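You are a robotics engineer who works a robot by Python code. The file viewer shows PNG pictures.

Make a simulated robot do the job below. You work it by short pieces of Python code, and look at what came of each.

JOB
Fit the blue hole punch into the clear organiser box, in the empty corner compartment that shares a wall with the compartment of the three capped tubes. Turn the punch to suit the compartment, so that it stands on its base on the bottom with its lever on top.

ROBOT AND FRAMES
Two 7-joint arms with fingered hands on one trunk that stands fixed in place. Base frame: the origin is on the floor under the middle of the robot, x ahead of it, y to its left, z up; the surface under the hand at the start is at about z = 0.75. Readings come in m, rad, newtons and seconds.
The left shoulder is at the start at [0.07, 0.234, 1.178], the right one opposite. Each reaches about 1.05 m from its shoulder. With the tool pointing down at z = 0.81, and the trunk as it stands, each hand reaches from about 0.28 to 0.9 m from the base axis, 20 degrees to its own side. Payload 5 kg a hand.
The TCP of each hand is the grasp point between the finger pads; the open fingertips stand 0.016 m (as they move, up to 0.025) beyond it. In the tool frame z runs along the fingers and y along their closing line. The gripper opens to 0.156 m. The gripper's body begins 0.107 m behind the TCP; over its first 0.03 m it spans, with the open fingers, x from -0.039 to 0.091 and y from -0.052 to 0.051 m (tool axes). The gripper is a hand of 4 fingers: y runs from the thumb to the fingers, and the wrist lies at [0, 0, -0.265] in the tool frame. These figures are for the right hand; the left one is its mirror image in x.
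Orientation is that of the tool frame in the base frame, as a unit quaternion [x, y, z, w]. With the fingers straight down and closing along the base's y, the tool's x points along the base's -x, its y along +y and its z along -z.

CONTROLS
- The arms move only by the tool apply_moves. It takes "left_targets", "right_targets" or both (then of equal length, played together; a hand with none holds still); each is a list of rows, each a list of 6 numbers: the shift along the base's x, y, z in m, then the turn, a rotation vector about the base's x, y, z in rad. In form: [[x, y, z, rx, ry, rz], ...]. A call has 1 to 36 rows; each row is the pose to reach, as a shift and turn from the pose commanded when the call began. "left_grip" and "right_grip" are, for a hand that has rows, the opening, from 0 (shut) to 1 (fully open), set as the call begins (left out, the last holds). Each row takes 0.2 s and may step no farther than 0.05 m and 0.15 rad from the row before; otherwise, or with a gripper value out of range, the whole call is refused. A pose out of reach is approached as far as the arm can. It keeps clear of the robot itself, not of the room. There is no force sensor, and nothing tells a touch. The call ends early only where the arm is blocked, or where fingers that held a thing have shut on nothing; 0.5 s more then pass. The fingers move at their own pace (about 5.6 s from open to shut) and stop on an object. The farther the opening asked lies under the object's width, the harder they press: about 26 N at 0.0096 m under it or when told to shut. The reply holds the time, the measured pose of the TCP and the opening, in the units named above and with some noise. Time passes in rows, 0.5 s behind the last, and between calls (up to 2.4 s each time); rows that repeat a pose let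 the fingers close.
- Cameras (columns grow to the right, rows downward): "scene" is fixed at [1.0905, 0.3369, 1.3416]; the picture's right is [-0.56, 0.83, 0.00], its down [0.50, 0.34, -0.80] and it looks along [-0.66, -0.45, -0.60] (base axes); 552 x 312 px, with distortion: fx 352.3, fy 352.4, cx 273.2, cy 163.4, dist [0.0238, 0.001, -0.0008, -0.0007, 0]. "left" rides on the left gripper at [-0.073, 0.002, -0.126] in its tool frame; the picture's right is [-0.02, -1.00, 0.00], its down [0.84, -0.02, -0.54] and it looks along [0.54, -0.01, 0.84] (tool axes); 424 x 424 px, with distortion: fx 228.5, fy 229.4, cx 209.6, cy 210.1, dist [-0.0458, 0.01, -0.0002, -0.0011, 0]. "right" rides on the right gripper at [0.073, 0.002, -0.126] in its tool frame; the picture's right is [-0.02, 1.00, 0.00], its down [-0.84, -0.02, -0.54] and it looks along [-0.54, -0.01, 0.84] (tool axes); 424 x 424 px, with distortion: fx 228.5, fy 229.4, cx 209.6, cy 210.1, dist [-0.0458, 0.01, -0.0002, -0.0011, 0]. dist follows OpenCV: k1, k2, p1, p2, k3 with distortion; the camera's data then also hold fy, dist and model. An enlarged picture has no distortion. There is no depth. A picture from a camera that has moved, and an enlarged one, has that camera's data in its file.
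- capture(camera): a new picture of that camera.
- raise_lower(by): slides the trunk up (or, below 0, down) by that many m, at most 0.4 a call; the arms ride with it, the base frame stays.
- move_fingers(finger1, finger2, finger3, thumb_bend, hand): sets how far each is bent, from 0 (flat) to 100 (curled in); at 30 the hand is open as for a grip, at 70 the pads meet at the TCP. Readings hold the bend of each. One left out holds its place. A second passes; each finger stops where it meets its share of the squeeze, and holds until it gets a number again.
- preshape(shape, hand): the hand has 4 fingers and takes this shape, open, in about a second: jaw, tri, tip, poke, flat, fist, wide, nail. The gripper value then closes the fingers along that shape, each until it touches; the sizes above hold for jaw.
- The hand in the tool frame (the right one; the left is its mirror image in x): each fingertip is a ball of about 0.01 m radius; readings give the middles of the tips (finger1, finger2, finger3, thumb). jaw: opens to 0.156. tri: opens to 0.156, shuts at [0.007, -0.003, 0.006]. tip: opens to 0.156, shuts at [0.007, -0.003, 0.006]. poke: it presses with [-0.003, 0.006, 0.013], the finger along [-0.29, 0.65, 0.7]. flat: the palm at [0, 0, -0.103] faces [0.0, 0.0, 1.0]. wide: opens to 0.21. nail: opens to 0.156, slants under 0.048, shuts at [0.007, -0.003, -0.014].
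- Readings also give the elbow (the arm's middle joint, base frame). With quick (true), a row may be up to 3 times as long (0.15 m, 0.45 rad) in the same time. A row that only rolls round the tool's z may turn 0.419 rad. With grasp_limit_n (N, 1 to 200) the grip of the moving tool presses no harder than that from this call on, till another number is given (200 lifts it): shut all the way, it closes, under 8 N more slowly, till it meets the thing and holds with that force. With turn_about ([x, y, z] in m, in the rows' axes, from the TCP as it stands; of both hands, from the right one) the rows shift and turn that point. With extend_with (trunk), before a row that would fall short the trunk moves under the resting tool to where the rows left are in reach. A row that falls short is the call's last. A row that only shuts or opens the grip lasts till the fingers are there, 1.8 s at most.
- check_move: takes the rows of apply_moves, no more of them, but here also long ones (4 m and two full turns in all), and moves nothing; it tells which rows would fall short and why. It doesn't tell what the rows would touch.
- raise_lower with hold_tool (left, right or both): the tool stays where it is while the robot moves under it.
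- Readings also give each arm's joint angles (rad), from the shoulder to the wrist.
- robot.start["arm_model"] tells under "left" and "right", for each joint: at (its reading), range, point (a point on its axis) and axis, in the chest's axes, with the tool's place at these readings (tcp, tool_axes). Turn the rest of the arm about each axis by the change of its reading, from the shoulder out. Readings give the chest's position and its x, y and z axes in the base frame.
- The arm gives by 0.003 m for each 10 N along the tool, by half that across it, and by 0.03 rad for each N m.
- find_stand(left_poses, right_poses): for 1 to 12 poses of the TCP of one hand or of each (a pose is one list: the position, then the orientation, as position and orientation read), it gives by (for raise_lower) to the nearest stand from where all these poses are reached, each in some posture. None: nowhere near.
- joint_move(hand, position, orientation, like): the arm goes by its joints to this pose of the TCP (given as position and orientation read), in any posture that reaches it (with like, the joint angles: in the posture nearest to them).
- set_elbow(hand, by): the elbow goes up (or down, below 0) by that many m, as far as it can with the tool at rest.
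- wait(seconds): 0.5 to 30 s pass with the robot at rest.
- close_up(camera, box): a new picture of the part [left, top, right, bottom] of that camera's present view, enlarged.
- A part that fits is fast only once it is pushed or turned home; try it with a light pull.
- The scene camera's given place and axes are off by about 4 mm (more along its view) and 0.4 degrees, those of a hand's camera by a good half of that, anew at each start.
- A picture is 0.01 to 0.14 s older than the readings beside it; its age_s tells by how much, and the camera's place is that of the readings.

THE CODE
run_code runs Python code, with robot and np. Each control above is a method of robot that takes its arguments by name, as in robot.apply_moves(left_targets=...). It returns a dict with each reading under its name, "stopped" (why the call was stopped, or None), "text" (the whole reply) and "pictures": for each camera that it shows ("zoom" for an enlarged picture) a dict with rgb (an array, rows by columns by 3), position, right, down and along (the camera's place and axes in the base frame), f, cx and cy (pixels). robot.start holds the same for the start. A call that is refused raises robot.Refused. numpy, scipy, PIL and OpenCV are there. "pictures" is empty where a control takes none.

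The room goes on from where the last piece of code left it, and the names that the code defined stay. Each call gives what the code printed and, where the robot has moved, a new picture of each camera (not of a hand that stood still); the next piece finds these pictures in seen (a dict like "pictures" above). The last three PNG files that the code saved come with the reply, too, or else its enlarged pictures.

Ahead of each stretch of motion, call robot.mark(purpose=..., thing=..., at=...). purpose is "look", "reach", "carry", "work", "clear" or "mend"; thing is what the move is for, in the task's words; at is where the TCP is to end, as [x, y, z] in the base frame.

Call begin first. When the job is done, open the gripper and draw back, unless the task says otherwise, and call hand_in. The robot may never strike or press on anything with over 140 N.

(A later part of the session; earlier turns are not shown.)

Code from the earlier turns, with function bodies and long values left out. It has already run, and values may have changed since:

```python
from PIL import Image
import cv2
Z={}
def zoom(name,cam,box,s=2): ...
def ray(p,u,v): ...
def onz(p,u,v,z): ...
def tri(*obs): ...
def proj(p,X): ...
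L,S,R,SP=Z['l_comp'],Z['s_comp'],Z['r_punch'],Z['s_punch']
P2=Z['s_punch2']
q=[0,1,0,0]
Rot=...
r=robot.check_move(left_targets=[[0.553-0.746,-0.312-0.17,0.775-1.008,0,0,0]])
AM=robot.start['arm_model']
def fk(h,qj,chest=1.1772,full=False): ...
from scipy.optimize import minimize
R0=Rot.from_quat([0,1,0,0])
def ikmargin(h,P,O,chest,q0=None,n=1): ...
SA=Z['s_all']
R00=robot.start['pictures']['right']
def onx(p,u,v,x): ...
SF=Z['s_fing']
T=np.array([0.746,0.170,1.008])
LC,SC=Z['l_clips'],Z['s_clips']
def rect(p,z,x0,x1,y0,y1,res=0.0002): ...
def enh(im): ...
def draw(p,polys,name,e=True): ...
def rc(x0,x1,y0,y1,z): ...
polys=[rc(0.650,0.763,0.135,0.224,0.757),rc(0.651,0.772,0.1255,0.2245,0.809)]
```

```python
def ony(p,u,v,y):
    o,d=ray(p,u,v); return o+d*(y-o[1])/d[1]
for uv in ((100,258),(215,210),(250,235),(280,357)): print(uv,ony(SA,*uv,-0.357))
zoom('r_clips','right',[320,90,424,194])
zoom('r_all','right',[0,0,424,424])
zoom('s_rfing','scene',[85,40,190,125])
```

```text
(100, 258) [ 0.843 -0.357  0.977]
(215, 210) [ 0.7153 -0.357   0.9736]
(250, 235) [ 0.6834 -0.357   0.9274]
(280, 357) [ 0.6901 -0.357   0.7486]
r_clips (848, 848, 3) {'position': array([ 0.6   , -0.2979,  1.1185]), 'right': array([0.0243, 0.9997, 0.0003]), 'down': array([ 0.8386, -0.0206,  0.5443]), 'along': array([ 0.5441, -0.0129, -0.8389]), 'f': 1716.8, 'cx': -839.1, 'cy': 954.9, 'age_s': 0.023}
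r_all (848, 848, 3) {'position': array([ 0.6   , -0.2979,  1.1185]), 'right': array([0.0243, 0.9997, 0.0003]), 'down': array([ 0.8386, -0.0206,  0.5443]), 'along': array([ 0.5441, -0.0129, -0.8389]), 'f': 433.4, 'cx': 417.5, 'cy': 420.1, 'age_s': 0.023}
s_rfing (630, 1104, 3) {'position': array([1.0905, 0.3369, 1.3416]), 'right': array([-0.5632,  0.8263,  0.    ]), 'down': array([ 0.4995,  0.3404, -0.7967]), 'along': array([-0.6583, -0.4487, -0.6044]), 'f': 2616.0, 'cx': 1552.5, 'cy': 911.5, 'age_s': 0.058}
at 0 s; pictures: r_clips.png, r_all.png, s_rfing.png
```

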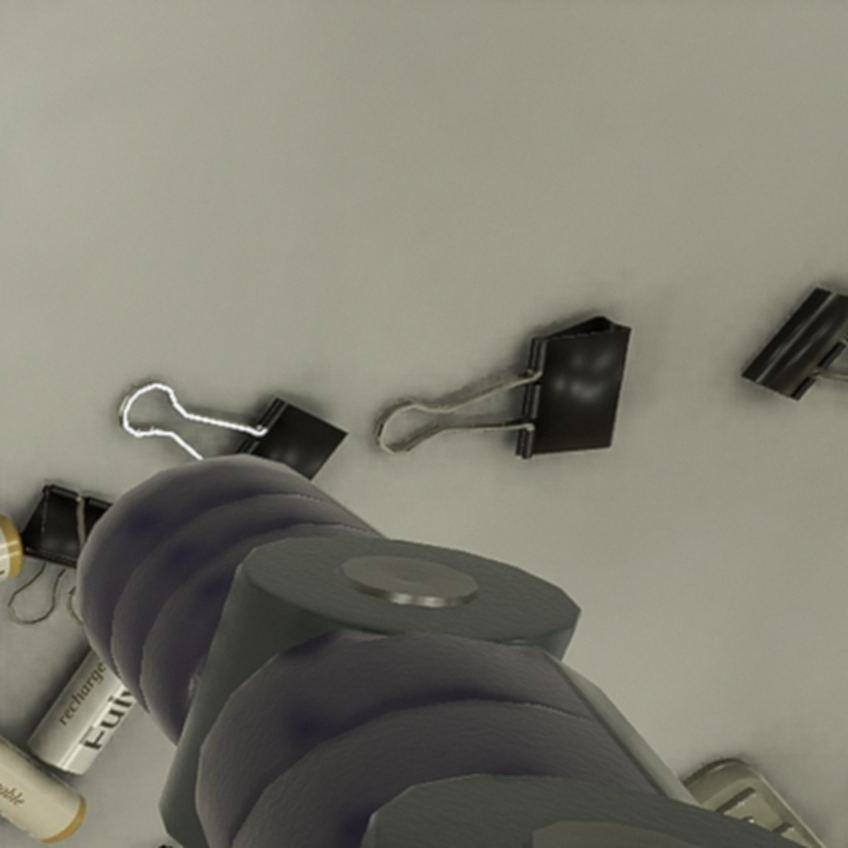

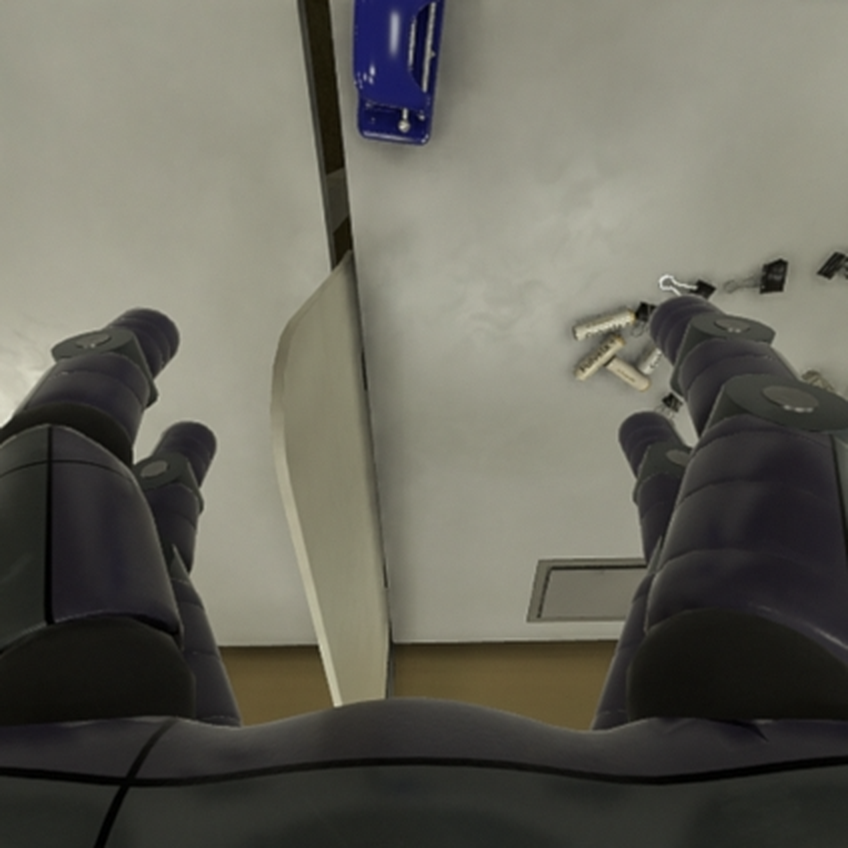

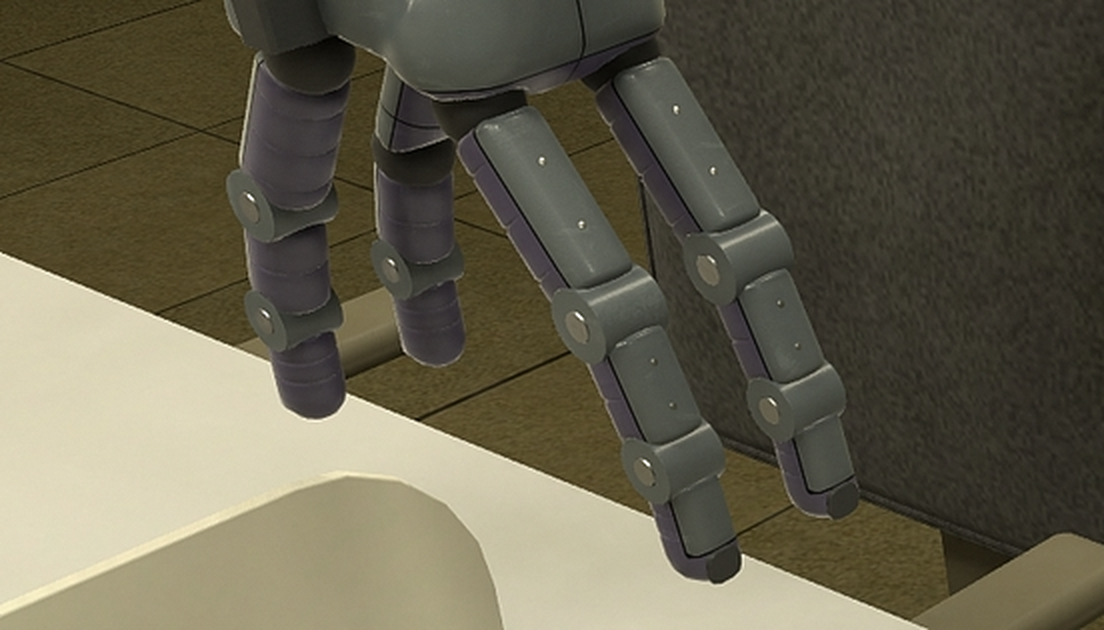

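```python
def ss(t,a=0,b=1):
    t=np.clip((t-a)/(b-a),0,1); return t*t*(3-2*t)
cmdR=np.array([0.6735,-0.3,0.9924]); yaw1=np.radians(82.7)
hover=np.array([0.5545,-0.2965,0.945])
d=hover-cmdR; N=16; rows1=[]
for i in range(1,N+1):
    t=i/N
    ty=np.clip((t-0.12)/0.88,0,1); ty=0.5*ty+0.5*ss(ty)
    rows1.append([d[0]*ss(t,0,.7),d[1]*ss(t),d[2]*ss(t,.35,1),0,0,yaw1*ty])
for r_ in rows1:
    O=Rot.from_rotvec(r_[3:])*R0
    tips=O.apply([[-.022,-.087,.006],[.022,-.087,.006]])+cmdR+r_[:3]
    print(np.array(r_),tips.ravel())
print(robot.check_move(right_targets=rows1)['text'])
```

```text
[-0.0027  0.     -0.      0.      0.      0.    ] [ 0.6928 -0.387   0.9864  0.6488 -0.387   0.9864]
[-0.01    0.0002 -0.      0.      0.      0.0042] [ 0.6858 -0.3868  0.9864  0.6418 -0.3869  0.9864]
[-0.021   0.0003 -0.      0.      0.      0.0674] [ 0.6803 -0.385   0.9864  0.6364 -0.388   0.9864]
[-0.0347  0.0005 -0.      0.      0.      0.1492] [ 0.6735 -0.3822  0.9864  0.63   -0.3888  0.9864]
[-0.05    0.0008 -0.      0.      0.      0.2464] [ 0.6661 -0.3782  0.9864  0.6234 -0.3889  0.9864]
[-0.0659  0.0011 -0.0002  0.      0.      0.3558] [ 0.6586 -0.3728  0.9862  0.6173 -0.3881  0.9862]
[-0.0813  0.0014 -0.0023  0.      0.      0.4744] [ 0.6515 -0.3659  0.9841  0.6123 -0.386   0.9841]
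[-0.0954  0.0018 -0.0064  0.      0.      0.5991] [ 0.6453 -0.3577  0.98    0.609  -0.3825  0.98  ]
[-0.107   0.0021 -0.0119  0.      0.      0.7268] [ 0.6407 -0.3483  0.9745  0.6078 -0.3776  0.9745]
[-0.1152  0.0024 -0.0183  0.      0.      0.8544] [ 0.6384 -0.3381  0.9681  0.6095 -0.3713  0.9681]
[-0.1189  0.0027 -0.0251  0.      0.      0.9787] [ 0.6391 -0.3276  0.9613  0.6145 -0.3641  0.9613]
[-0.119   0.003  -0.0318  0.      0.      1.0967] [ 0.6419 -0.3172  0.9546  0.6219 -0.3563  0.9546]
[-0.119   0.0032 -0.0378  0.      0.      1.2053] [ 0.6436 -0.3074  0.9486  0.6279 -0.3485  0.9486]
[-0.119   0.0033 -0.0428  0.      0.      1.3013] [ 0.6442 -0.2986  0.9436  0.6325 -0.341   0.9436]
[-0.119   0.0035 -0.0462  0.      0.      1.3817] [ 0.6441 -0.2913  0.9402  0.6358 -0.3345  0.9402]
[-0.119   0.0035 -0.0474  0.      0.      1.4434] [ 0.6436 -0.2857  0.939   0.638  -0.3294  0.939 ]
every row is in reach
right fingertips at the last pose, as now bent (base frame): [[0.465, -0.307, 0.939], [0.471, -0.264, 0.939], [0.643, -0.286, 0.939], [0.638, -0.33, 0.939]]
at 0 s; pictures: scene
```

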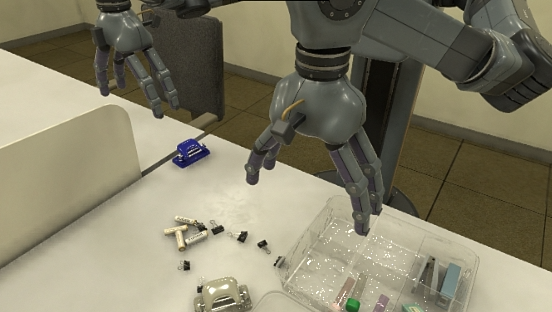

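```python
robot.mark(purpose='reach',thing='blue hole punch',at=[0.5545,-0.2965,0.795])
r=robot.apply_moves(right_targets=rows1,right_grip=0.56)
print(r['text']); pic1=r['pictures']; r1=r
if not r['stopped']:
    r=robot.raise_lower(by=-0.075); print(r['text'])
    zoom('r_h1','right',[120,90,300,270])
    zoom('s_h1','scene',[130,80,250,175])
    zoom('l_comp2','left',[140,90,280,230])
```

```text
time: 3.5
left_position: [0.7464, 0.1692, 1.0075]
left_orientation: [0.001, 1.0, 0.0, 0.0]
left_grip_width: 0.156
left_shape: jaw
left_bend: [30.0, 30.0, 30.0, 30.0]
left_fingertips: [[-0.0222, 0.0881, 0.0061], [0.0217, 0.0881, 0.0064], [0.0213, -0.0886, 0.0067], [-0.0219, -0.0879, 0.0062]]
left_joint angles: [1.29, 0.433, -0.913, 1.344, 1.164, -2.011, 2.304]
left_elbow: [0.3928, 0.3568, 1.102]
right_position: [0.5547, -0.2956, 0.9441]
right_orientation: [-0.661, 0.75, 0.001, 0.0]
right_grip_width: 0.0875
right_shape: jaw
right_bend: [48.0, 48.0, 48.0, 48.0]
right_fingertips: [[0.0231, 0.0531, 0.0059], [-0.0227, 0.0525, 0.0059], [-0.022, -0.0534, 0.0056], [0.0219, -0.0542, 0.0066]]
right_joint angles: [1.124, 1.173, -0.972, 1.798, -1.695, 1.785, 0.688]
right_elbow: [0.2214, -0.5481, 1.1248]
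right joints allow a turn about the tool's z of: [2.269, -3.665]
trunk travel left (down, up): [-0.563, 0.377]
chest position: [-0.0003, 0.0003, 1.1755]
chest axes: [[1.0, 0.0, -0.0002], [0.0, 1.0, 0.0001], [0.0002, -0.0001, 1.0]]
time: 5.0
left_position: [0.7448, 0.1706, 0.9337]
left_orientation: [0.001, 1.0, 0.0, 0.0]
left_grip_width: 0.156
left_shape: jaw
left_bend: [30.0, 30.0, 30.0, 30.0]
left_fingertips: [[-0.0222, 0.0881, 0.0061], [0.0217, 0.0881, 0.0064], [0.0213, -0.0886, 0.0067], [-0.0219, -0.0879, 0.0062]]
left_joint angles: [1.288, 0.433, -0.913, 1.346, 1.166, -2.009, 2.304]
left_elbow: [0.3909, 0.3563, 1.0322]
right_position: [0.5539, -0.2976, 0.8711]
right_orientation: [-0.66, 0.751, -0.001, 0.001]
right_grip_width: 0.0875
right_shape: jaw
right_bend: [48.0, 48.0, 48.0, 48.0]
right_fingertips: [[0.0231, 0.0531, 0.0059], [-0.0227, 0.0525, 0.0059], [-0.022, -0.0534, 0.0056], [0.0219, -0.0542, 0.0066]]
right_joint angles: [1.134, 1.178, -0.986, 1.799, -1.689, 1.778, 0.689]
right_elbow: [0.224, -0.5469, 1.0517]
trunk travel left (down, up): [-0.488, 0.452]
chest position: [-0.0011, -0.0003, 1.1035]
chest axes: [[1.0, 0.0, 0.0004], [0.0, 1.0, 0.0001], [-0.0004, -0.0001, 1.0]]
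r_h1 (848, 848, 3) {'position': array([ 0.5424, -0.3687,  0.9963]), 'right': array([-0.9884,  0.1518,  0.0007]), 'down': array([0.1275, 0.828 , 0.5461]), 'along': array([ 0.0824,  0.5399, -0.8377]), 'f': 1056.4, 'cx': 421.5, 'cy': 566.7, 'age_s': 0.037}
s_h1 (630, 1104, 3) {'position': array([1.0905, 0.3369, 1.3416]), 'right': array([-0.5632,  0.8263,  0.    ]), 'down': array([ 0.4995,  0.3404, -0.7967]), 'along': array([-0.6583, -0.4487, -0.6044]), 'f': 2337.4, 'cx': 1101.7, 'cy': 552.5, 'age_s': 0.072}
l_comp2 (848, 848, 3) {'position': array([0.82  , 0.1726, 1.0596]), 'right': array([ 0.0242, -0.9997,  0.0003]), 'down': array([-0.8385, -0.0202,  0.5445]), 'along': array([-0.5443, -0.0134, -0.8387]), 'f': 1362.6, 'cx': 420.9, 'cy': 727.5, 'age_s': 0.039}
at 5 s; pictures: scene, right, left, r_h1.png, s_h1.png, l_comp2.png
```

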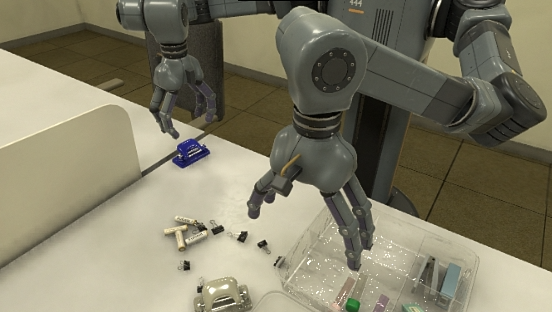

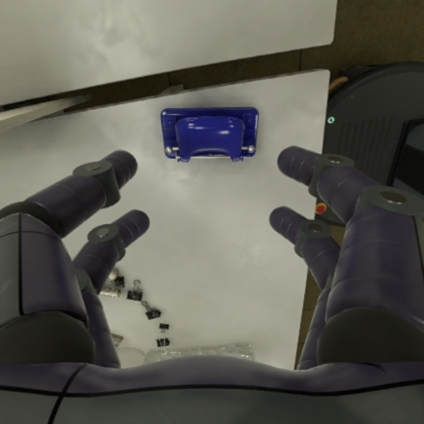

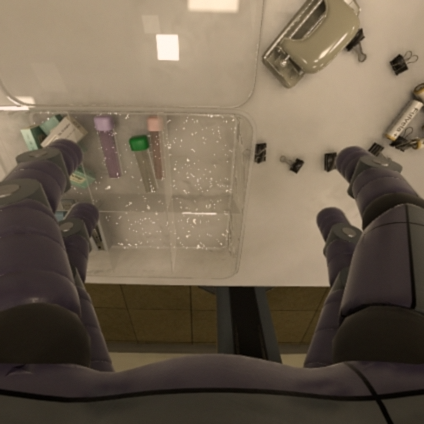

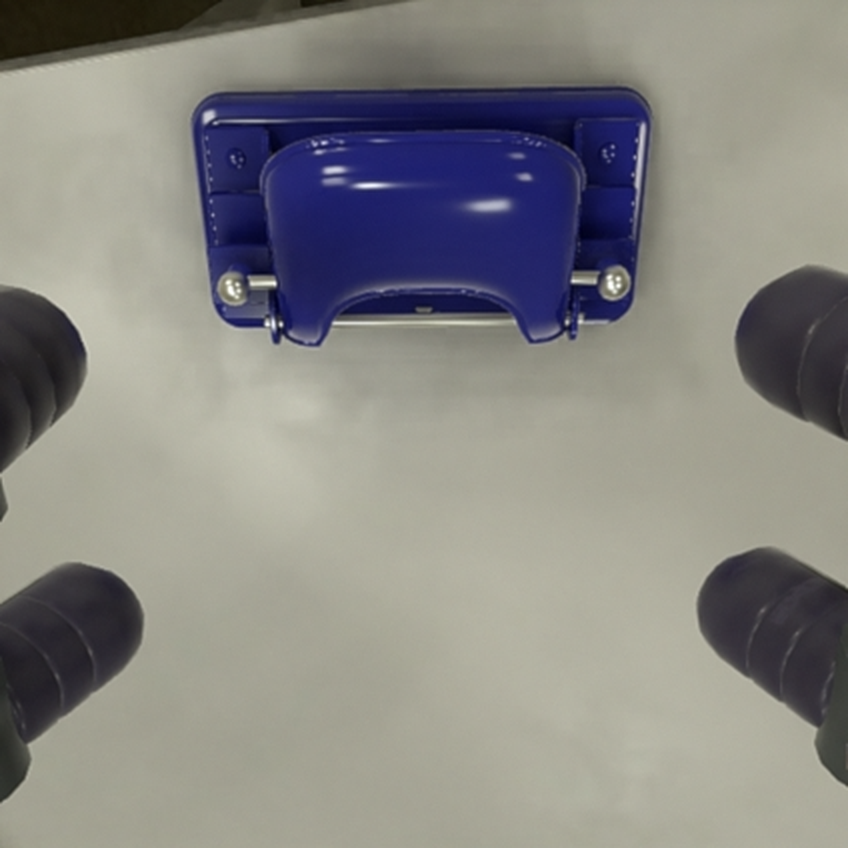

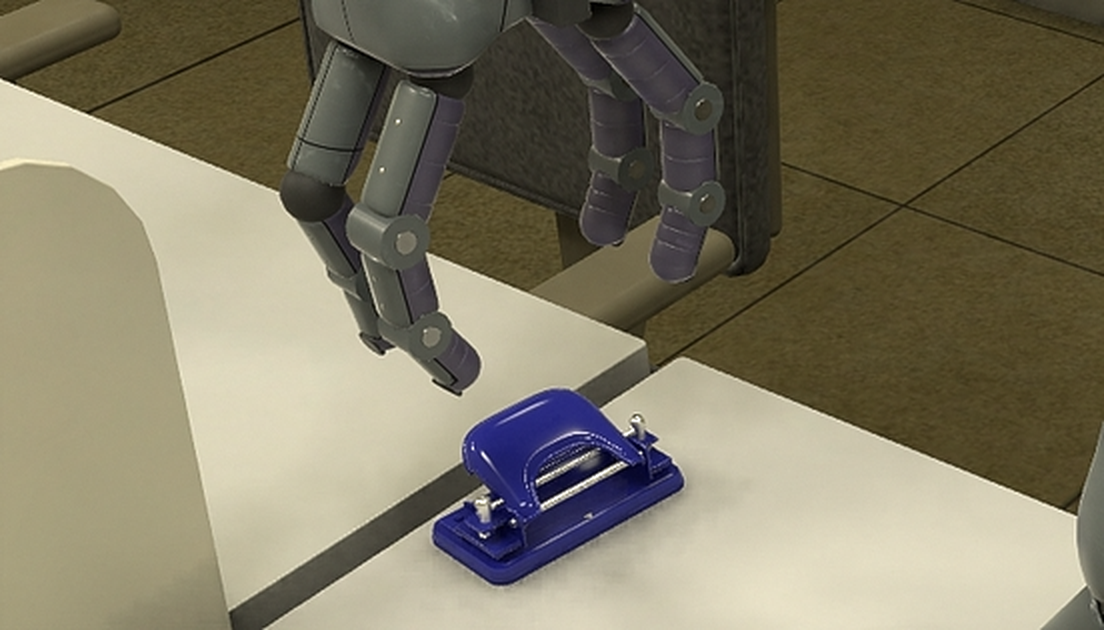

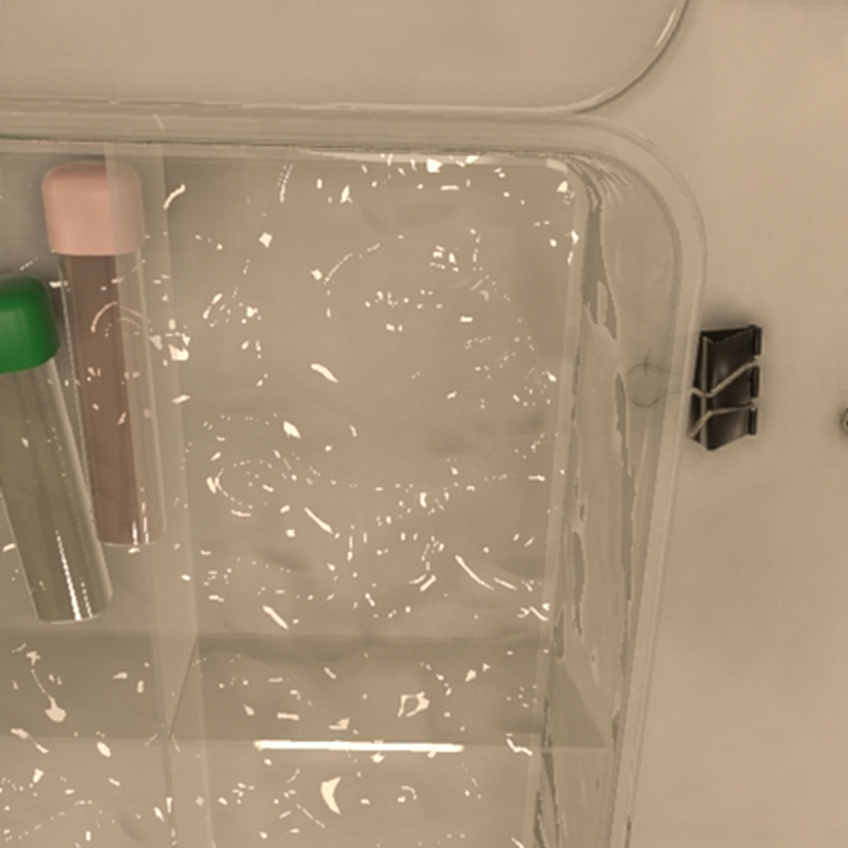

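```python
RH,SH,L2=Z['r_h1'],Z['s_h1'],Z['l_comp2']
Tp=np.array([0.5542,-0.297,0.8705]); To=Rot.from_euler('z',82.7,degrees=True)*R0
def ontool(p,u,v,xt,Tp,To):
    o,d=ray(p,u,v); o=To.inv().apply(o-Tp); d=To.inv().apply(d); return o+d*(xt-o[0])/d[0]
for n,(u,v,x) in dict(pip3=(405,242,-.036),dip3=(431,336,-.034),tip3=(457,366,-.022),nail3=(452,391,-.022),pip2=(703,108,-.036),dip2=(707,202,-.034),tip2=(673,258,-.022),tip1=(603,222,.022),dip1=(635,167,.010),thumbk=(313,192,.022),thumbnail=(373,348,.022)).items():
    print(n,ontool(SH,u,v,x,Tp,To))
SR=Z['s_rfing']
for n,(u,v,x) in dict(pip3=(249,206,-.036),dip3=(264,320,-.034),tip3=(314,389,-.022),pip2=(577,325,-.036),dip2=(645,470,-.034)).items():
    print('open',n,ontool(SR,u,v,x,cmdR,R0))
print('pin +',tri((R,452,610),(P2,349,375),(RH,234,288)),tri((R,452,610),(RH,234,288)))
print('pin -',tri((P2,770,155),(RH,613,283)))
print('rivet',tri((R,285,588),(P2,283,413),(RH,236,158)),tri((R,285,588),(RH,236,158)))
zoom('r_h2','right',[155,85,265,195])
zoom('r_all2','right',[0,0,424,424])
zoom('s_grey','scene',[185,268,262,312])
```

```text
pip3 [-0.036  -0.0752 -0.0618]
dip3 [-0.034  -0.0714 -0.0204]
tip3 [-0.022  -0.0563  0.0048]
nail3 [-0.022  -0.0605  0.014 ]
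pip2 [-0.036   0.0617 -0.0625]
dip2 [-0.034   0.06   -0.0216]
tip2 [-0.022   0.049   0.0037]
tip1 [0.022  0.0487 0.0034]
dip1 [ 0.01    0.0596 -0.0218]
thumbk [ 0.022  -0.0747 -0.0604]
thumbnail [ 0.022  -0.0648  0.0112]
open pip3 [-0.036  -0.0712 -0.0595]
open dip3 [-0.034  -0.0864 -0.0202]
open tip3 [-0.022  -0.0928  0.0087]
open pip2 [-0.036   0.0703 -0.0597]
open dip2 [-0.034   0.082  -0.0203]
pin + (array([ 0.5929, -0.3057,  0.7813]), [0.0004, 0.0021, 0.0021]) (array([ 0.5918, -0.3054,  0.7833]), [0.001, 0.001])
pin - (array([ 0.5149, -0.2943,  0.7821]), [0.0012, 0.0012])
rivet (array([ 0.5897, -0.3275,  0.7632]), [0.0005, 0.0021, 0.0021]) (array([ 0.5886, -0.327 ,  0.7658]), [0.001, 0.001])
r_h2 (848, 848, 3) {'position': array([ 0.5424, -0.3687,  0.9963]), 'right': array([-0.9884,  0.1518,  0.0007]), 'down': array([0.1275, 0.828 , 0.5461]), 'along': array([ 0.0824,  0.5399, -0.8377]), 'f': 1735.6, 'cx': 420.3, 'cy': 962.3, 'age_s': 0.037}
r_all2 (848, 848, 3) {'position': array([ 0.5424, -0.3687,  0.9963]), 'right': array([-0.9884,  0.1518,  0.0007]), 'down': array([0.1275, 0.828 , 0.5461]), 'along': array([ 0.0824,  0.5399, -0.8377]), 'f': 433.4, 'cx': 417.5, 'cy': 420.1, 'age_s': 0.037}
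s_grey (630, 1104, 3) {'position': array([1.0905, 0.3369, 1.3416]), 'right': array([-0.5632,  0.8263,  0.    ]), 'down': array([ 0.4995,  0.3404, -0.7967]), 'along': array([-0.6583, -0.4487, -0.6044]), 'f': 5059.2, 'cx': 1262.9, 'cy': -1496.7, 'age_s': 0.072}
at 5 s; pictures: r_h2.png, r_all2.png, s_grey.png
```

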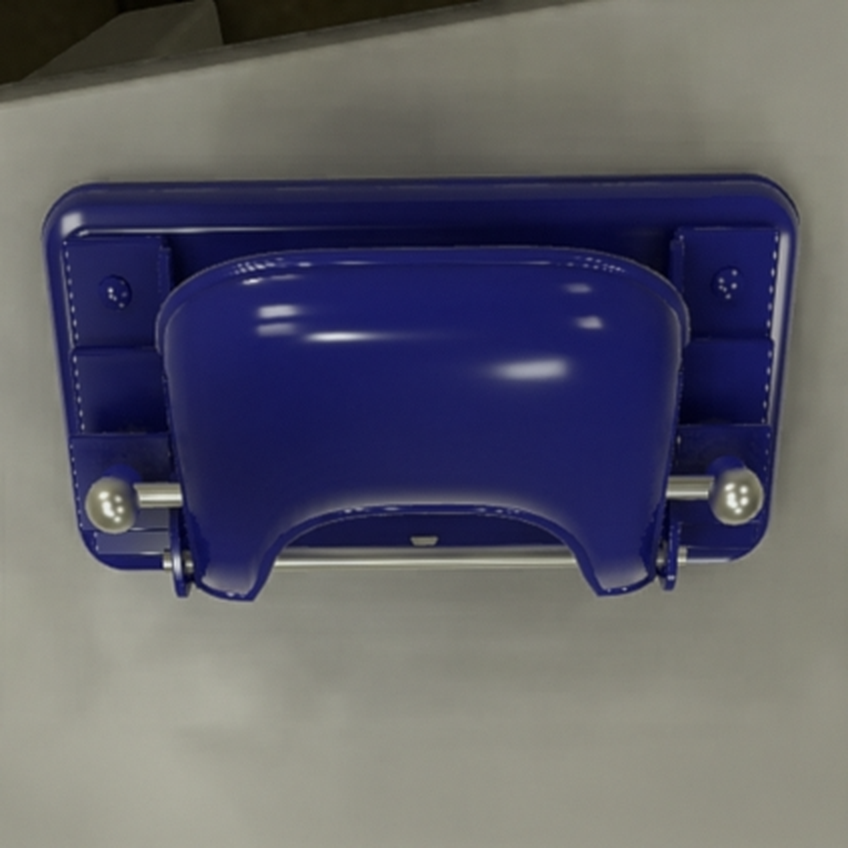

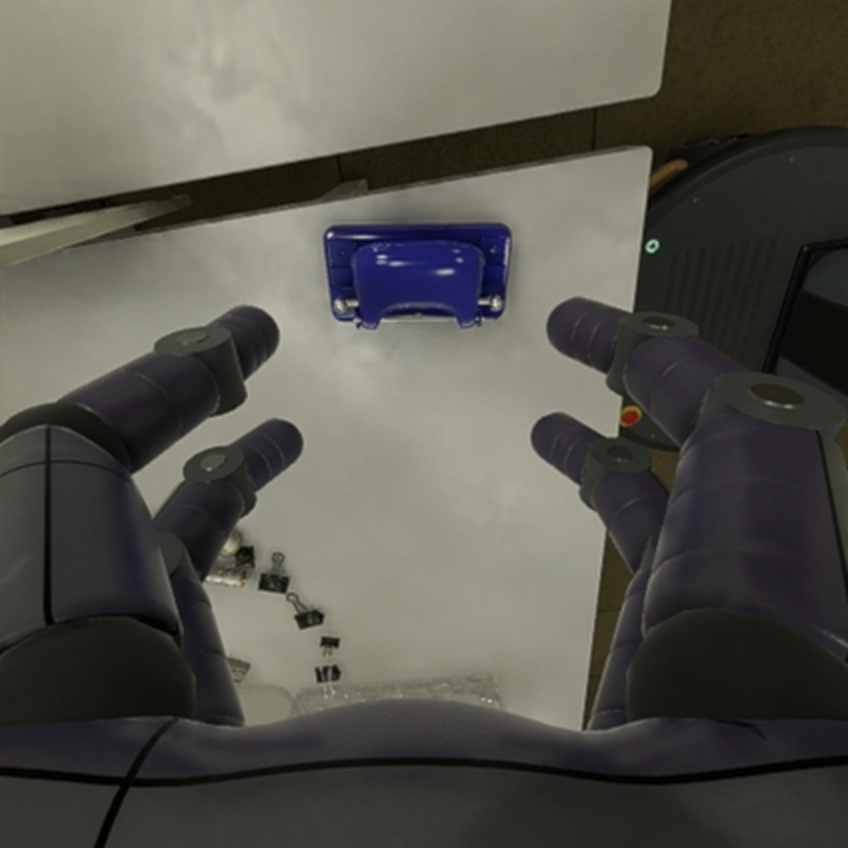

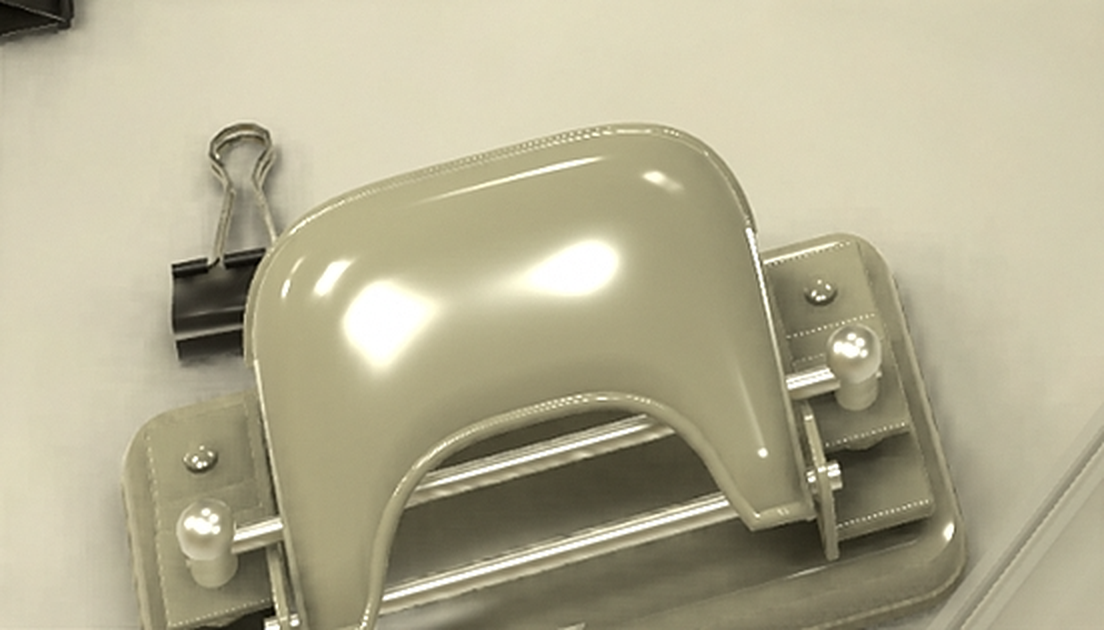

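```python
robot.mark(purpose='reach',thing='blue hole punch',at=[0.5545,-0.2965,0.80])
r=robot.preshape(shape='flat',hand='right')
def show(r,h='right'):
    print('\n'.join(l for l in r['text'].split('\n') if not l.startswith('left' if h=='right' else 'right') and not l.startswith('chest axes')))
show(r)
zoom('s_h2','scene',[130,80,250,175])
zoom('r_all3','right',[0,0,424,424])
```

```text
time: 5.9
right_position: [0.5531, -0.2978, 0.8686]
right_orientation: [-0.66, 0.751, 0.0, 0.0]
right_grip_width: 0.0
right_shape: flat
right_bend: [51.0, 61.0, 61.0, 71.0]
right_fingertips: [[0.0213, 0.0387, 0.0192], [-0.0222, 0.0169, 0.0179], [-0.0219, -0.017, 0.0185], [0.0223, 0.0272, 0.0027]]
right_joint angles: [1.133, 1.178, -0.986, 1.799, -1.691, 1.778, 0.691]
right_elbow: [0.2241, -0.5463, 1.0508]
trunk travel left (down, up): [-0.488, 0.452]
chest position: [-0.0006, -0.0003, 1.1034]
s_h2 (630, 1104, 3) {'position': array([1.0905, 0.3369, 1.3416]), 'right': array([-0.5632,  0.8263,  0.    ]), 'down': array([ 0.4995,  0.3404, -0.7967]), 'along': array([-0.6583, -0.4487, -0.6044]), 'f': 2337.4, 'cx': 1101.7, 'cy': 552.5, 'age_s': 0.043}
r_all3 (848, 848, 3) {'position': array([ 0.5435, -0.3685,  0.996 ]), 'right': array([-0.9883,  0.1528,  0.0032]), 'down': array([0.1298, 0.8283, 0.5451]), 'along': array([ 0.0806,  0.5391, -0.8384]), 'f': 433.4, 'cx': 417.5, 'cy': 420.1, 'age_s': 0.041}
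at 6 s; pictures: scene, right, s_h2.png, r_all3.png
```

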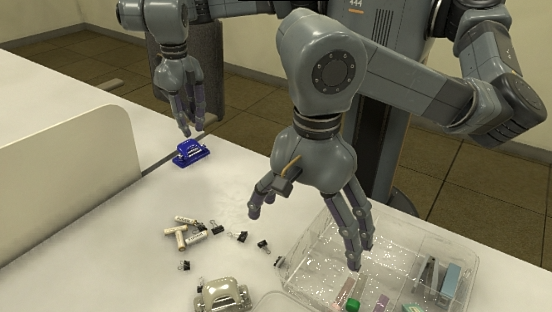

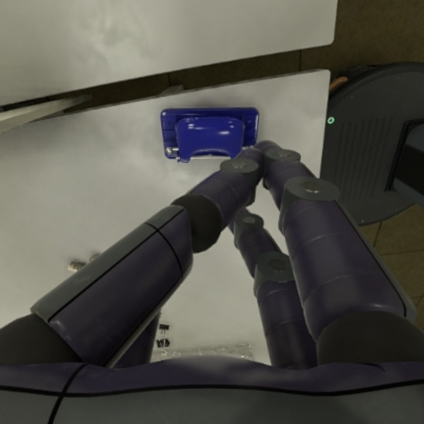

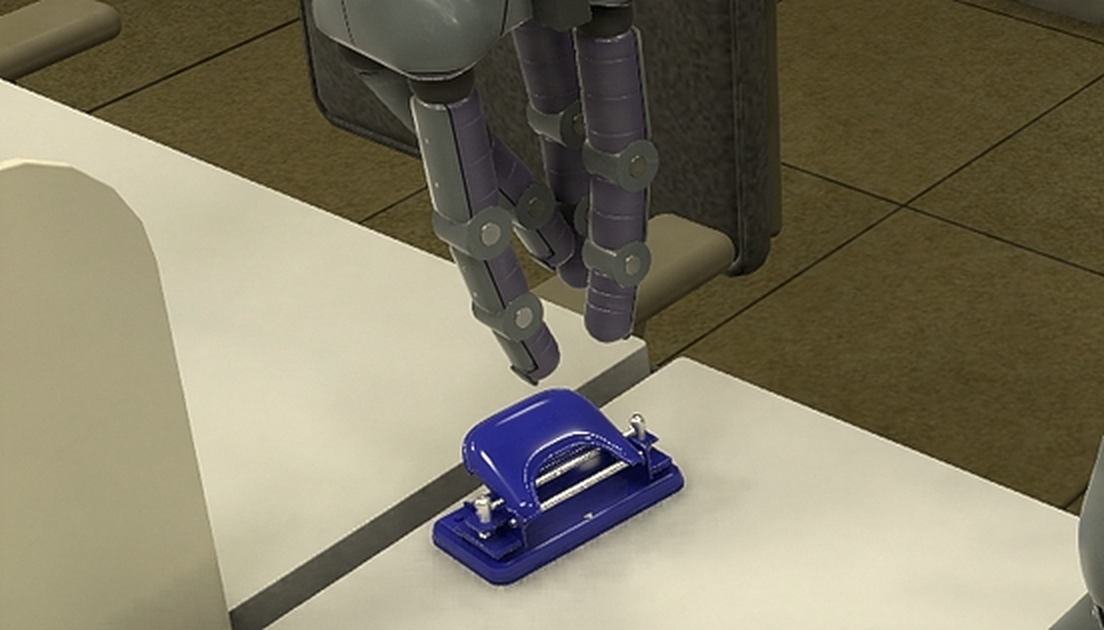

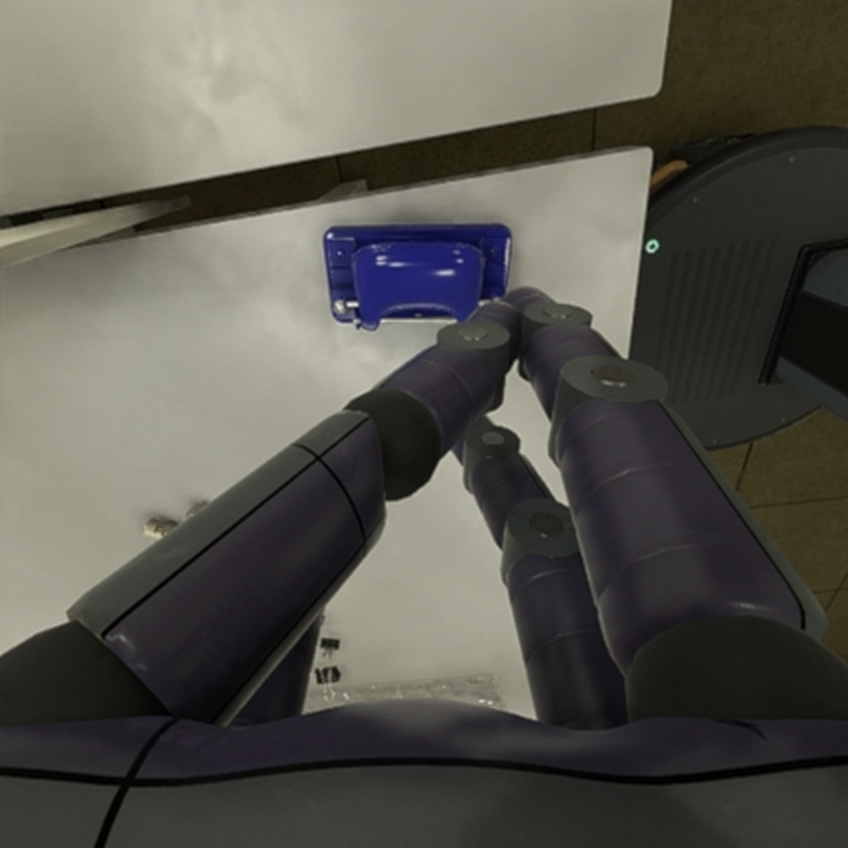

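```python
from scipy.optimize import least_squares
RH2=Z['r_h2']; RC=Z['r_clips']; RA=Z['r_all']; RA2=Z['r_all2']
poses={'r0':(np.array([0.6737,-0.3,0.9924]),R0),'r1':(np.array([0.5537,-0.2975,0.870]),Rot.from_euler('z',82.65,degrees=True)*R0),
       'l0':(np.array([0.7462,0.1697,1.008]),R0),'l1':(np.array([0.7457,0.170,0.9337]),R0)}
# nominal mounts in the tool frame
def mount_of(p,pose):
    P,O=pose; return O.inv().apply(p['position']-P),O.inv().as_matrix()@np.array([p['right'],p['down'],p['along']]).T
MN={'r':(np.array([0.073,0.002,-0.126]),mount_of(R,poses['r0'])[1]),'l':(np.array([-0.073,0.002,-0.126]),mount_of(L,poses['l0'])[1])}
OBS={
 'pin+':[('r0',R,452,610),('s',P2,349,375),('r1',RH2,111,504)],
 'pin-':[('s',P2,770,155),('r1',RH2,737,496)],
 'riv+':[('r0',R,285,588),('s',P2,283,413),('r1',RH2,115,292)],
 'mark':[('r0',R,617,239),('s',P2,645,417)],
 'lfc+':[('r0',R,590,466),('s',P2,507,402),('r1',RH2,251,600)],
 'lfc-':[('s',P2,755,268),('r1',RH2,599,596)],
 'lrc+':[('r0',R,298,507),('s',P2,318,298),('r1',RH2,157,350)],
 'plr+':[('r0',R,237,640),('s',P2,233,427),('r1',RH2,65,240)],
 'hinge+':[('r0',R,541,575),('s',P2,429,431),('r1',RH2,164,562)],
 'loop1':[('l0',LC,752,436),('s',SC,337,198),('r0',RC,405,427)],
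 'loop0':[('s',SC,154,70),('r0',RC,148,410)],
 'loop2':[('l0',LC,257,458),('s',SC,744,390)],
 'c1a':[('l0',LC,577,548),('s',SC,523,171),('r0',RC,631,327)],
 'c1b':[('l0',LC,572,427),('s',SC,474,262),('r0',RC,611,447)],
 'loop3':[('l0',L,664,412),('s',SC,945,540),('l1',L2,647,386)],
 'dto':[('l0',L,620,797),('s',S,386,95),('l1',L2,609,749)],
 'dtc':[('l0',L,148,787),('s',S,688,243),('l1',L2,167,738)],
 'dbc':[('l0',L,180,692),('s',S,667,345),('l1',L2,197,636)],
 'tabc':[('s',SH,682,357),('r1',RA2,651,148)],
}
# points riding with the tool: (pose, camera, picture, u, v, tool point)
TOOL=[('r1','s',SH,457,366,[-.022,-.0534,.0058]),('r1','s',SH,673,258,[-.0225,.0527,.0058]),('r1','s',SH,603,222,[.0227,.053,.0058]),
      ('r0','s',SR,314,389,[-.022,-.087,.006]),('r0','s',SR,436,338,[.022,-.087,.006]),
      ('r1','r1',RH,80,622,[-.022,-.0534,.0058]),('r1','r1',RH,761,607,[-.0225,.0527,.0058]),
      ('r1','r1',RA2,248,334,[.022,-.0538,.0062]),('r1','r1',RA2,578,326,[.0227,.053,.0058])]
def build(x,keys):
    ex={k:x[18+6*i:24+6*i] for i,k in enumerate(keys)}
    PP={k:(poses[k][0]+ex[k][:3],Rot.from_rotvec(ex[k][3:])*poses[k][1]) for k in keys}
    C={}
    s0=robot.start['pictures']['scene']
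    C['s']=(s0['position']+x[0:3],Rot.from_rotvec(x[3:6]).as_matrix()@np.array([s0['right'],s0['down'],s0['along']]).T)
    for k in keys:
        o=6 if k[0]=='r' else 12; mp,mr=MN[k[0]]; P,O=PP[k]
        C[k]=(P+O.apply(mp+x[o:o+3]),O.as_matrix()@Rot.from_rotvec(x[o+3:o+6]).as_matrix()@mr)
    return C,PP
def withcam(p,c):
    p=dict(p); p['position']=c[0]; p['right'],p['down'],p['along']=c[1].T; return p
def BA():
    global CAM,PP,PT,XB
    keys=list(poses); names=list(OBS); n0=18+6*len(keys)
    sig=np.r_[[.004]*3,[.006]*3,([.0015]*3+[.003]*3)*2,([.0005]*3+[.0015]*3)*len(keys)]
    X0=np.concatenate([tri(*[(p,u,v) for c,p,u,v in OBS[n]])[0] for n in names])
    def res(x):
        C,PP=build(x,keys); out=[x[:n0]/sig]
        for i,n in enumerate(names):
            X=x[n0+3*i:n0+3*i+3]
            for c,p,u,v in OBS[n]:
                pc=withcam(p,C[c]); out.append((proj(pc,X)-[u,v])/2.0)
        for k,c,p,u,v,t in TOOL:
            X=PP[k][0]+PP[k][1].apply(t); out.append((proj(withcam(p,C[c]),X)-[u,v])/3.5)
        return np.concatenate(out)
    s=least_squares(res,np.r_[np.zeros(n0),X0],x_scale=0.002,loss='soft_l1')
    XB=s.x; CAM,PP=build(s.x,keys); PT={n:s.x[n0+3*i:n0+3*i+3] for i,n in enumerate(names)}
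    print('rms',np.sqrt(np.mean(s.fun**2)),'max',np.abs(s.fun).max()); print(s.x[:n0].reshape(-1,6))
    for n in names: print(n,PT[n])
BA()
```

```text
rms 0.3924308491407043 max 1.448694982670395
[[ 0.0003  0.0026  0.0006 -0.0014 -0.0016 -0.0029]
 [ 0.0007  0.0004 -0.0022 -0.0002  0.0006  0.0019]
 [ 0.0007 -0.0002 -0.0005 -0.0004  0.002  -0.    ]
 [-0.0001  0.0001 -0.0002  0.0002  0.     -0.0004]
 [ 0.0001 -0.0001  0.0002 -0.0002 -0.0001  0.    ]
 [-0.0002  0.0001  0.0001  0.0003  0.0006 -0.0001]
 [ 0.0001 -0.0001 -0.     -0.0002 -0.0003  0.0001]]
pin+ [ 0.5922 -0.3057  0.7799]
pin- [ 0.5127 -0.2943  0.7797]
riv+ [ 0.5888 -0.3276  0.7618]
mark [ 0.5547 -0.2844  0.7581]
lfc+ [ 0.578  -0.2881  0.7736]
lfc- [ 0.5312 -0.2813  0.7737]
lrc+ [ 0.5815 -0.3237  0.7808]
plr+ [ 0.594  -0.3344  0.7595]
hinge+ [ 0.5887 -0.2944  0.7719]
loop1 [ 0.7119 -0.0344  0.7514]
loop0 [ 0.7066 -0.0903  0.7515]
loop2 [0.7046 0.0644 0.7498]
c1a [ 0.6903 -0.0016  0.7594]
c1b [0.7148 0.0052 0.759 ]
loop3 [0.712  0.1159 0.7491]
dto [0.6433 0.124  0.7996]
dtc [0.6434 0.226  0.799 ]
dbc [0.6426 0.2256 0.7491]
tabc [ 0.4297 -0.3492  0.7491]
at 6 s; pictures: none, as the robot has not moved
```

```python
Rc,P2c,RHc=withcam(R,CAM['r0']),withcam(P2,CAM['s']),withcam(RH2,CAM['r1'])
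Lc,L2c,Sc=withcam(L,CAM['l0']),withcam(L2,CAM['l1']),withcam(S,CAM['s'])
pc=(PT['pin+']+PT['pin-'])/2; pc[2]=0.7495
uu=PT['pin+']-PT['pin-']; pyaw=np.arctan2(uu[1],uu[0]); PO=Rot.from_euler('z',pyaw); print(pc,np.degrees(pyaw))
def loc(X): return PO.inv().apply(np.array(X)-pc)
def glob(x): return PO.apply(x)+pc
for n in list(PT)[:9]: print(n,loc(PT[n]))
# lever rim: curve in the hover view against the curve in the first view
cR=np.array([(298,507),(265,497),(240,480),(215,445),(198,405),(186,350),(182,290),(182,200),(185,100),(188,0)],float)
def dpoly(q,c):
    a,b=c[:-1],c[1:]; t=np.clip(((q-a)*(b-a)).sum(1)/((b-a)**2).sum(1),0,1); return np.linalg.norm(a+t[:,None]*(b-a)-q,axis=1).min()
rim=[]
for (u,v) in [(156,335),(158,310),(170,290),(195,272),(230,258),(280,250),(350,247),(420,246)]:
    zs=np.arange(0.775,0.81,0.0002); ds=[dpoly(proj(Rc,onz(RHc,u,v,z)),cR) for z in zs]; z=zs[np.argmin(ds)]
    X=onz(RHc,u,v,z); rim.append(loc(X)); print((u,v),loc(X),round(min(ds),1),proj(P2c,X))
base=[glob(x) for x in rc(-.0495,.0495,-.0335,.0188,0.002)]
rimf=[glob(x) for x in rim]+[glob(x*[-1,1,1]) for x in rim[::-1]]
draw(P2c,[base,rimf],'a',False); draw(RHc,[base,rimf],'b',False)
for n,(u,v) in dict(a=(197,636),b=(553,645),c=(585,168),d=(165,160)).items(): print(n,onz(L2c,u,v,0.751))
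print('divider top far',onz(L2c,104,143,0.7995),onz(Lc,100,147,0.7995))
for z in (0.80,0.805,0.81,0.815):
    print(z,'side rim outer L',onz(L2c,690,400,z),'S',onz(Sc,270,200,z),' inner L',onz(L2c,664,400,z),'S',onz(Sc,296,195,z))
    print(z,'far rim outer L',onz(L2c,300,114,z),'S',onz(Sc,350,512,z),' inner L',onz(L2c,300,143,z),'S',onz(Sc,350,489,z))
Image.fromarray(enh(L2['rgb'])).save('c.png')
```

```text
[ 0.5525 -0.3     0.7495] -8.130698543285742
pin+ [0.0401 0.     0.0304]
pin- [-0.0401  0.      0.0302]
riv+ [ 0.0399 -0.0222  0.0123]
mark [0.     0.0158 0.0086]
lfc+ [0.0236 0.0154 0.0241]
lfc- [-0.0237  0.0155  0.0242]
lrc+ [ 0.0321 -0.0193  0.0313]
plr+ [ 0.046  -0.0281  0.01  ]
hinge+ [0.0351 0.0106 0.0224]
(156, 335) [ 0.0318 -0.0215  0.0331] 0.1 [308.1706 282.3257]
(158, 310) [ 0.0308 -0.025   0.0363] 0.0 [296.2212 253.5464]
(170, 290) [ 0.0293 -0.0272  0.0359] 0.0 [296.8494 246.0591]
(195, 272) [ 0.0258 -0.0298  0.0393] 0.1 [302.0347 211.7045]
(230, 258) [ 0.0215 -0.0315  0.0405] 0.2 [317.1004 189.5738]
(280, 250) [ 0.0157 -0.0325  0.0417] 0.1 [343.1015 165.0064]
(350, 247) [ 0.0078 -0.0328  0.0423] 0.1 [383.277  139.8518]
(420, 246) [ 0.     -0.0328  0.0423] 0.2 [424.6022 119.059 ]
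a [0.6435 0.2255 0.751 ]
b [0.643  0.1329 0.751 ]
c [0.76   0.1351 0.751 ]
d [0.7595 0.2247 0.751 ]
divider top far [0.7713 0.227  0.7995] [0.7699 0.2269 0.7995]
0.8 side rim outer L [0.7267 0.1164 0.8   ] S [0.6994 0.1161 0.8   ]  inner L [0.7266 0.1215 0.8   ] S [0.6934 0.1215 0.8   ]
0.8 far rim outer L [0.777  0.1919 0.8   ] S [0.7759 0.1881 0.8   ]  inner L [0.7722 0.192  0.8   ] S [0.77   0.1847 0.8   ]
0.805 side rim outer L [0.7285 0.1174 0.805 ] S [0.703  0.1181 0.805 ]  inner L [0.7284 0.1225 0.805 ] S [0.6971 0.1235 0.805 ]
0.805 far rim outer L [0.7778 0.1915 0.805 ] S [0.7788 0.1895 0.805 ]  inner L [0.7731 0.1917 0.805 ] S [0.773  0.1861 0.805 ]
0.81 side rim outer L [0.7303 0.1185 0.81  ] S [0.7066 0.1202 0.81  ]  inner L [0.7301 0.1234 0.81  ] S [0.7007 0.1256 0.81  ]
0.81 far rim outer L [0.7786 0.1912 0.81  ] S [0.7817 0.1909 0.81  ]  inner L [0.774  0.1913 0.81  ] S [0.7759 0.1875 0.81  ]
0.815 side rim outer L [0.732  0.1196 0.815 ] S [0.7102 0.1223 0.815 ]  inner L [0.7319 0.1244 0.815 ] S [0.7044 0.1276 0.815 ]
0.815 far rim outer L [0.7794 0.1908 0.815 ] S [0.7846 0.1923 0.815 ]  inner L [0.7749 0.1909 0.815 ] S [0.7789 0.189  0.815 ]
at 6 s; pictures: a.png, b.png, c.png
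```

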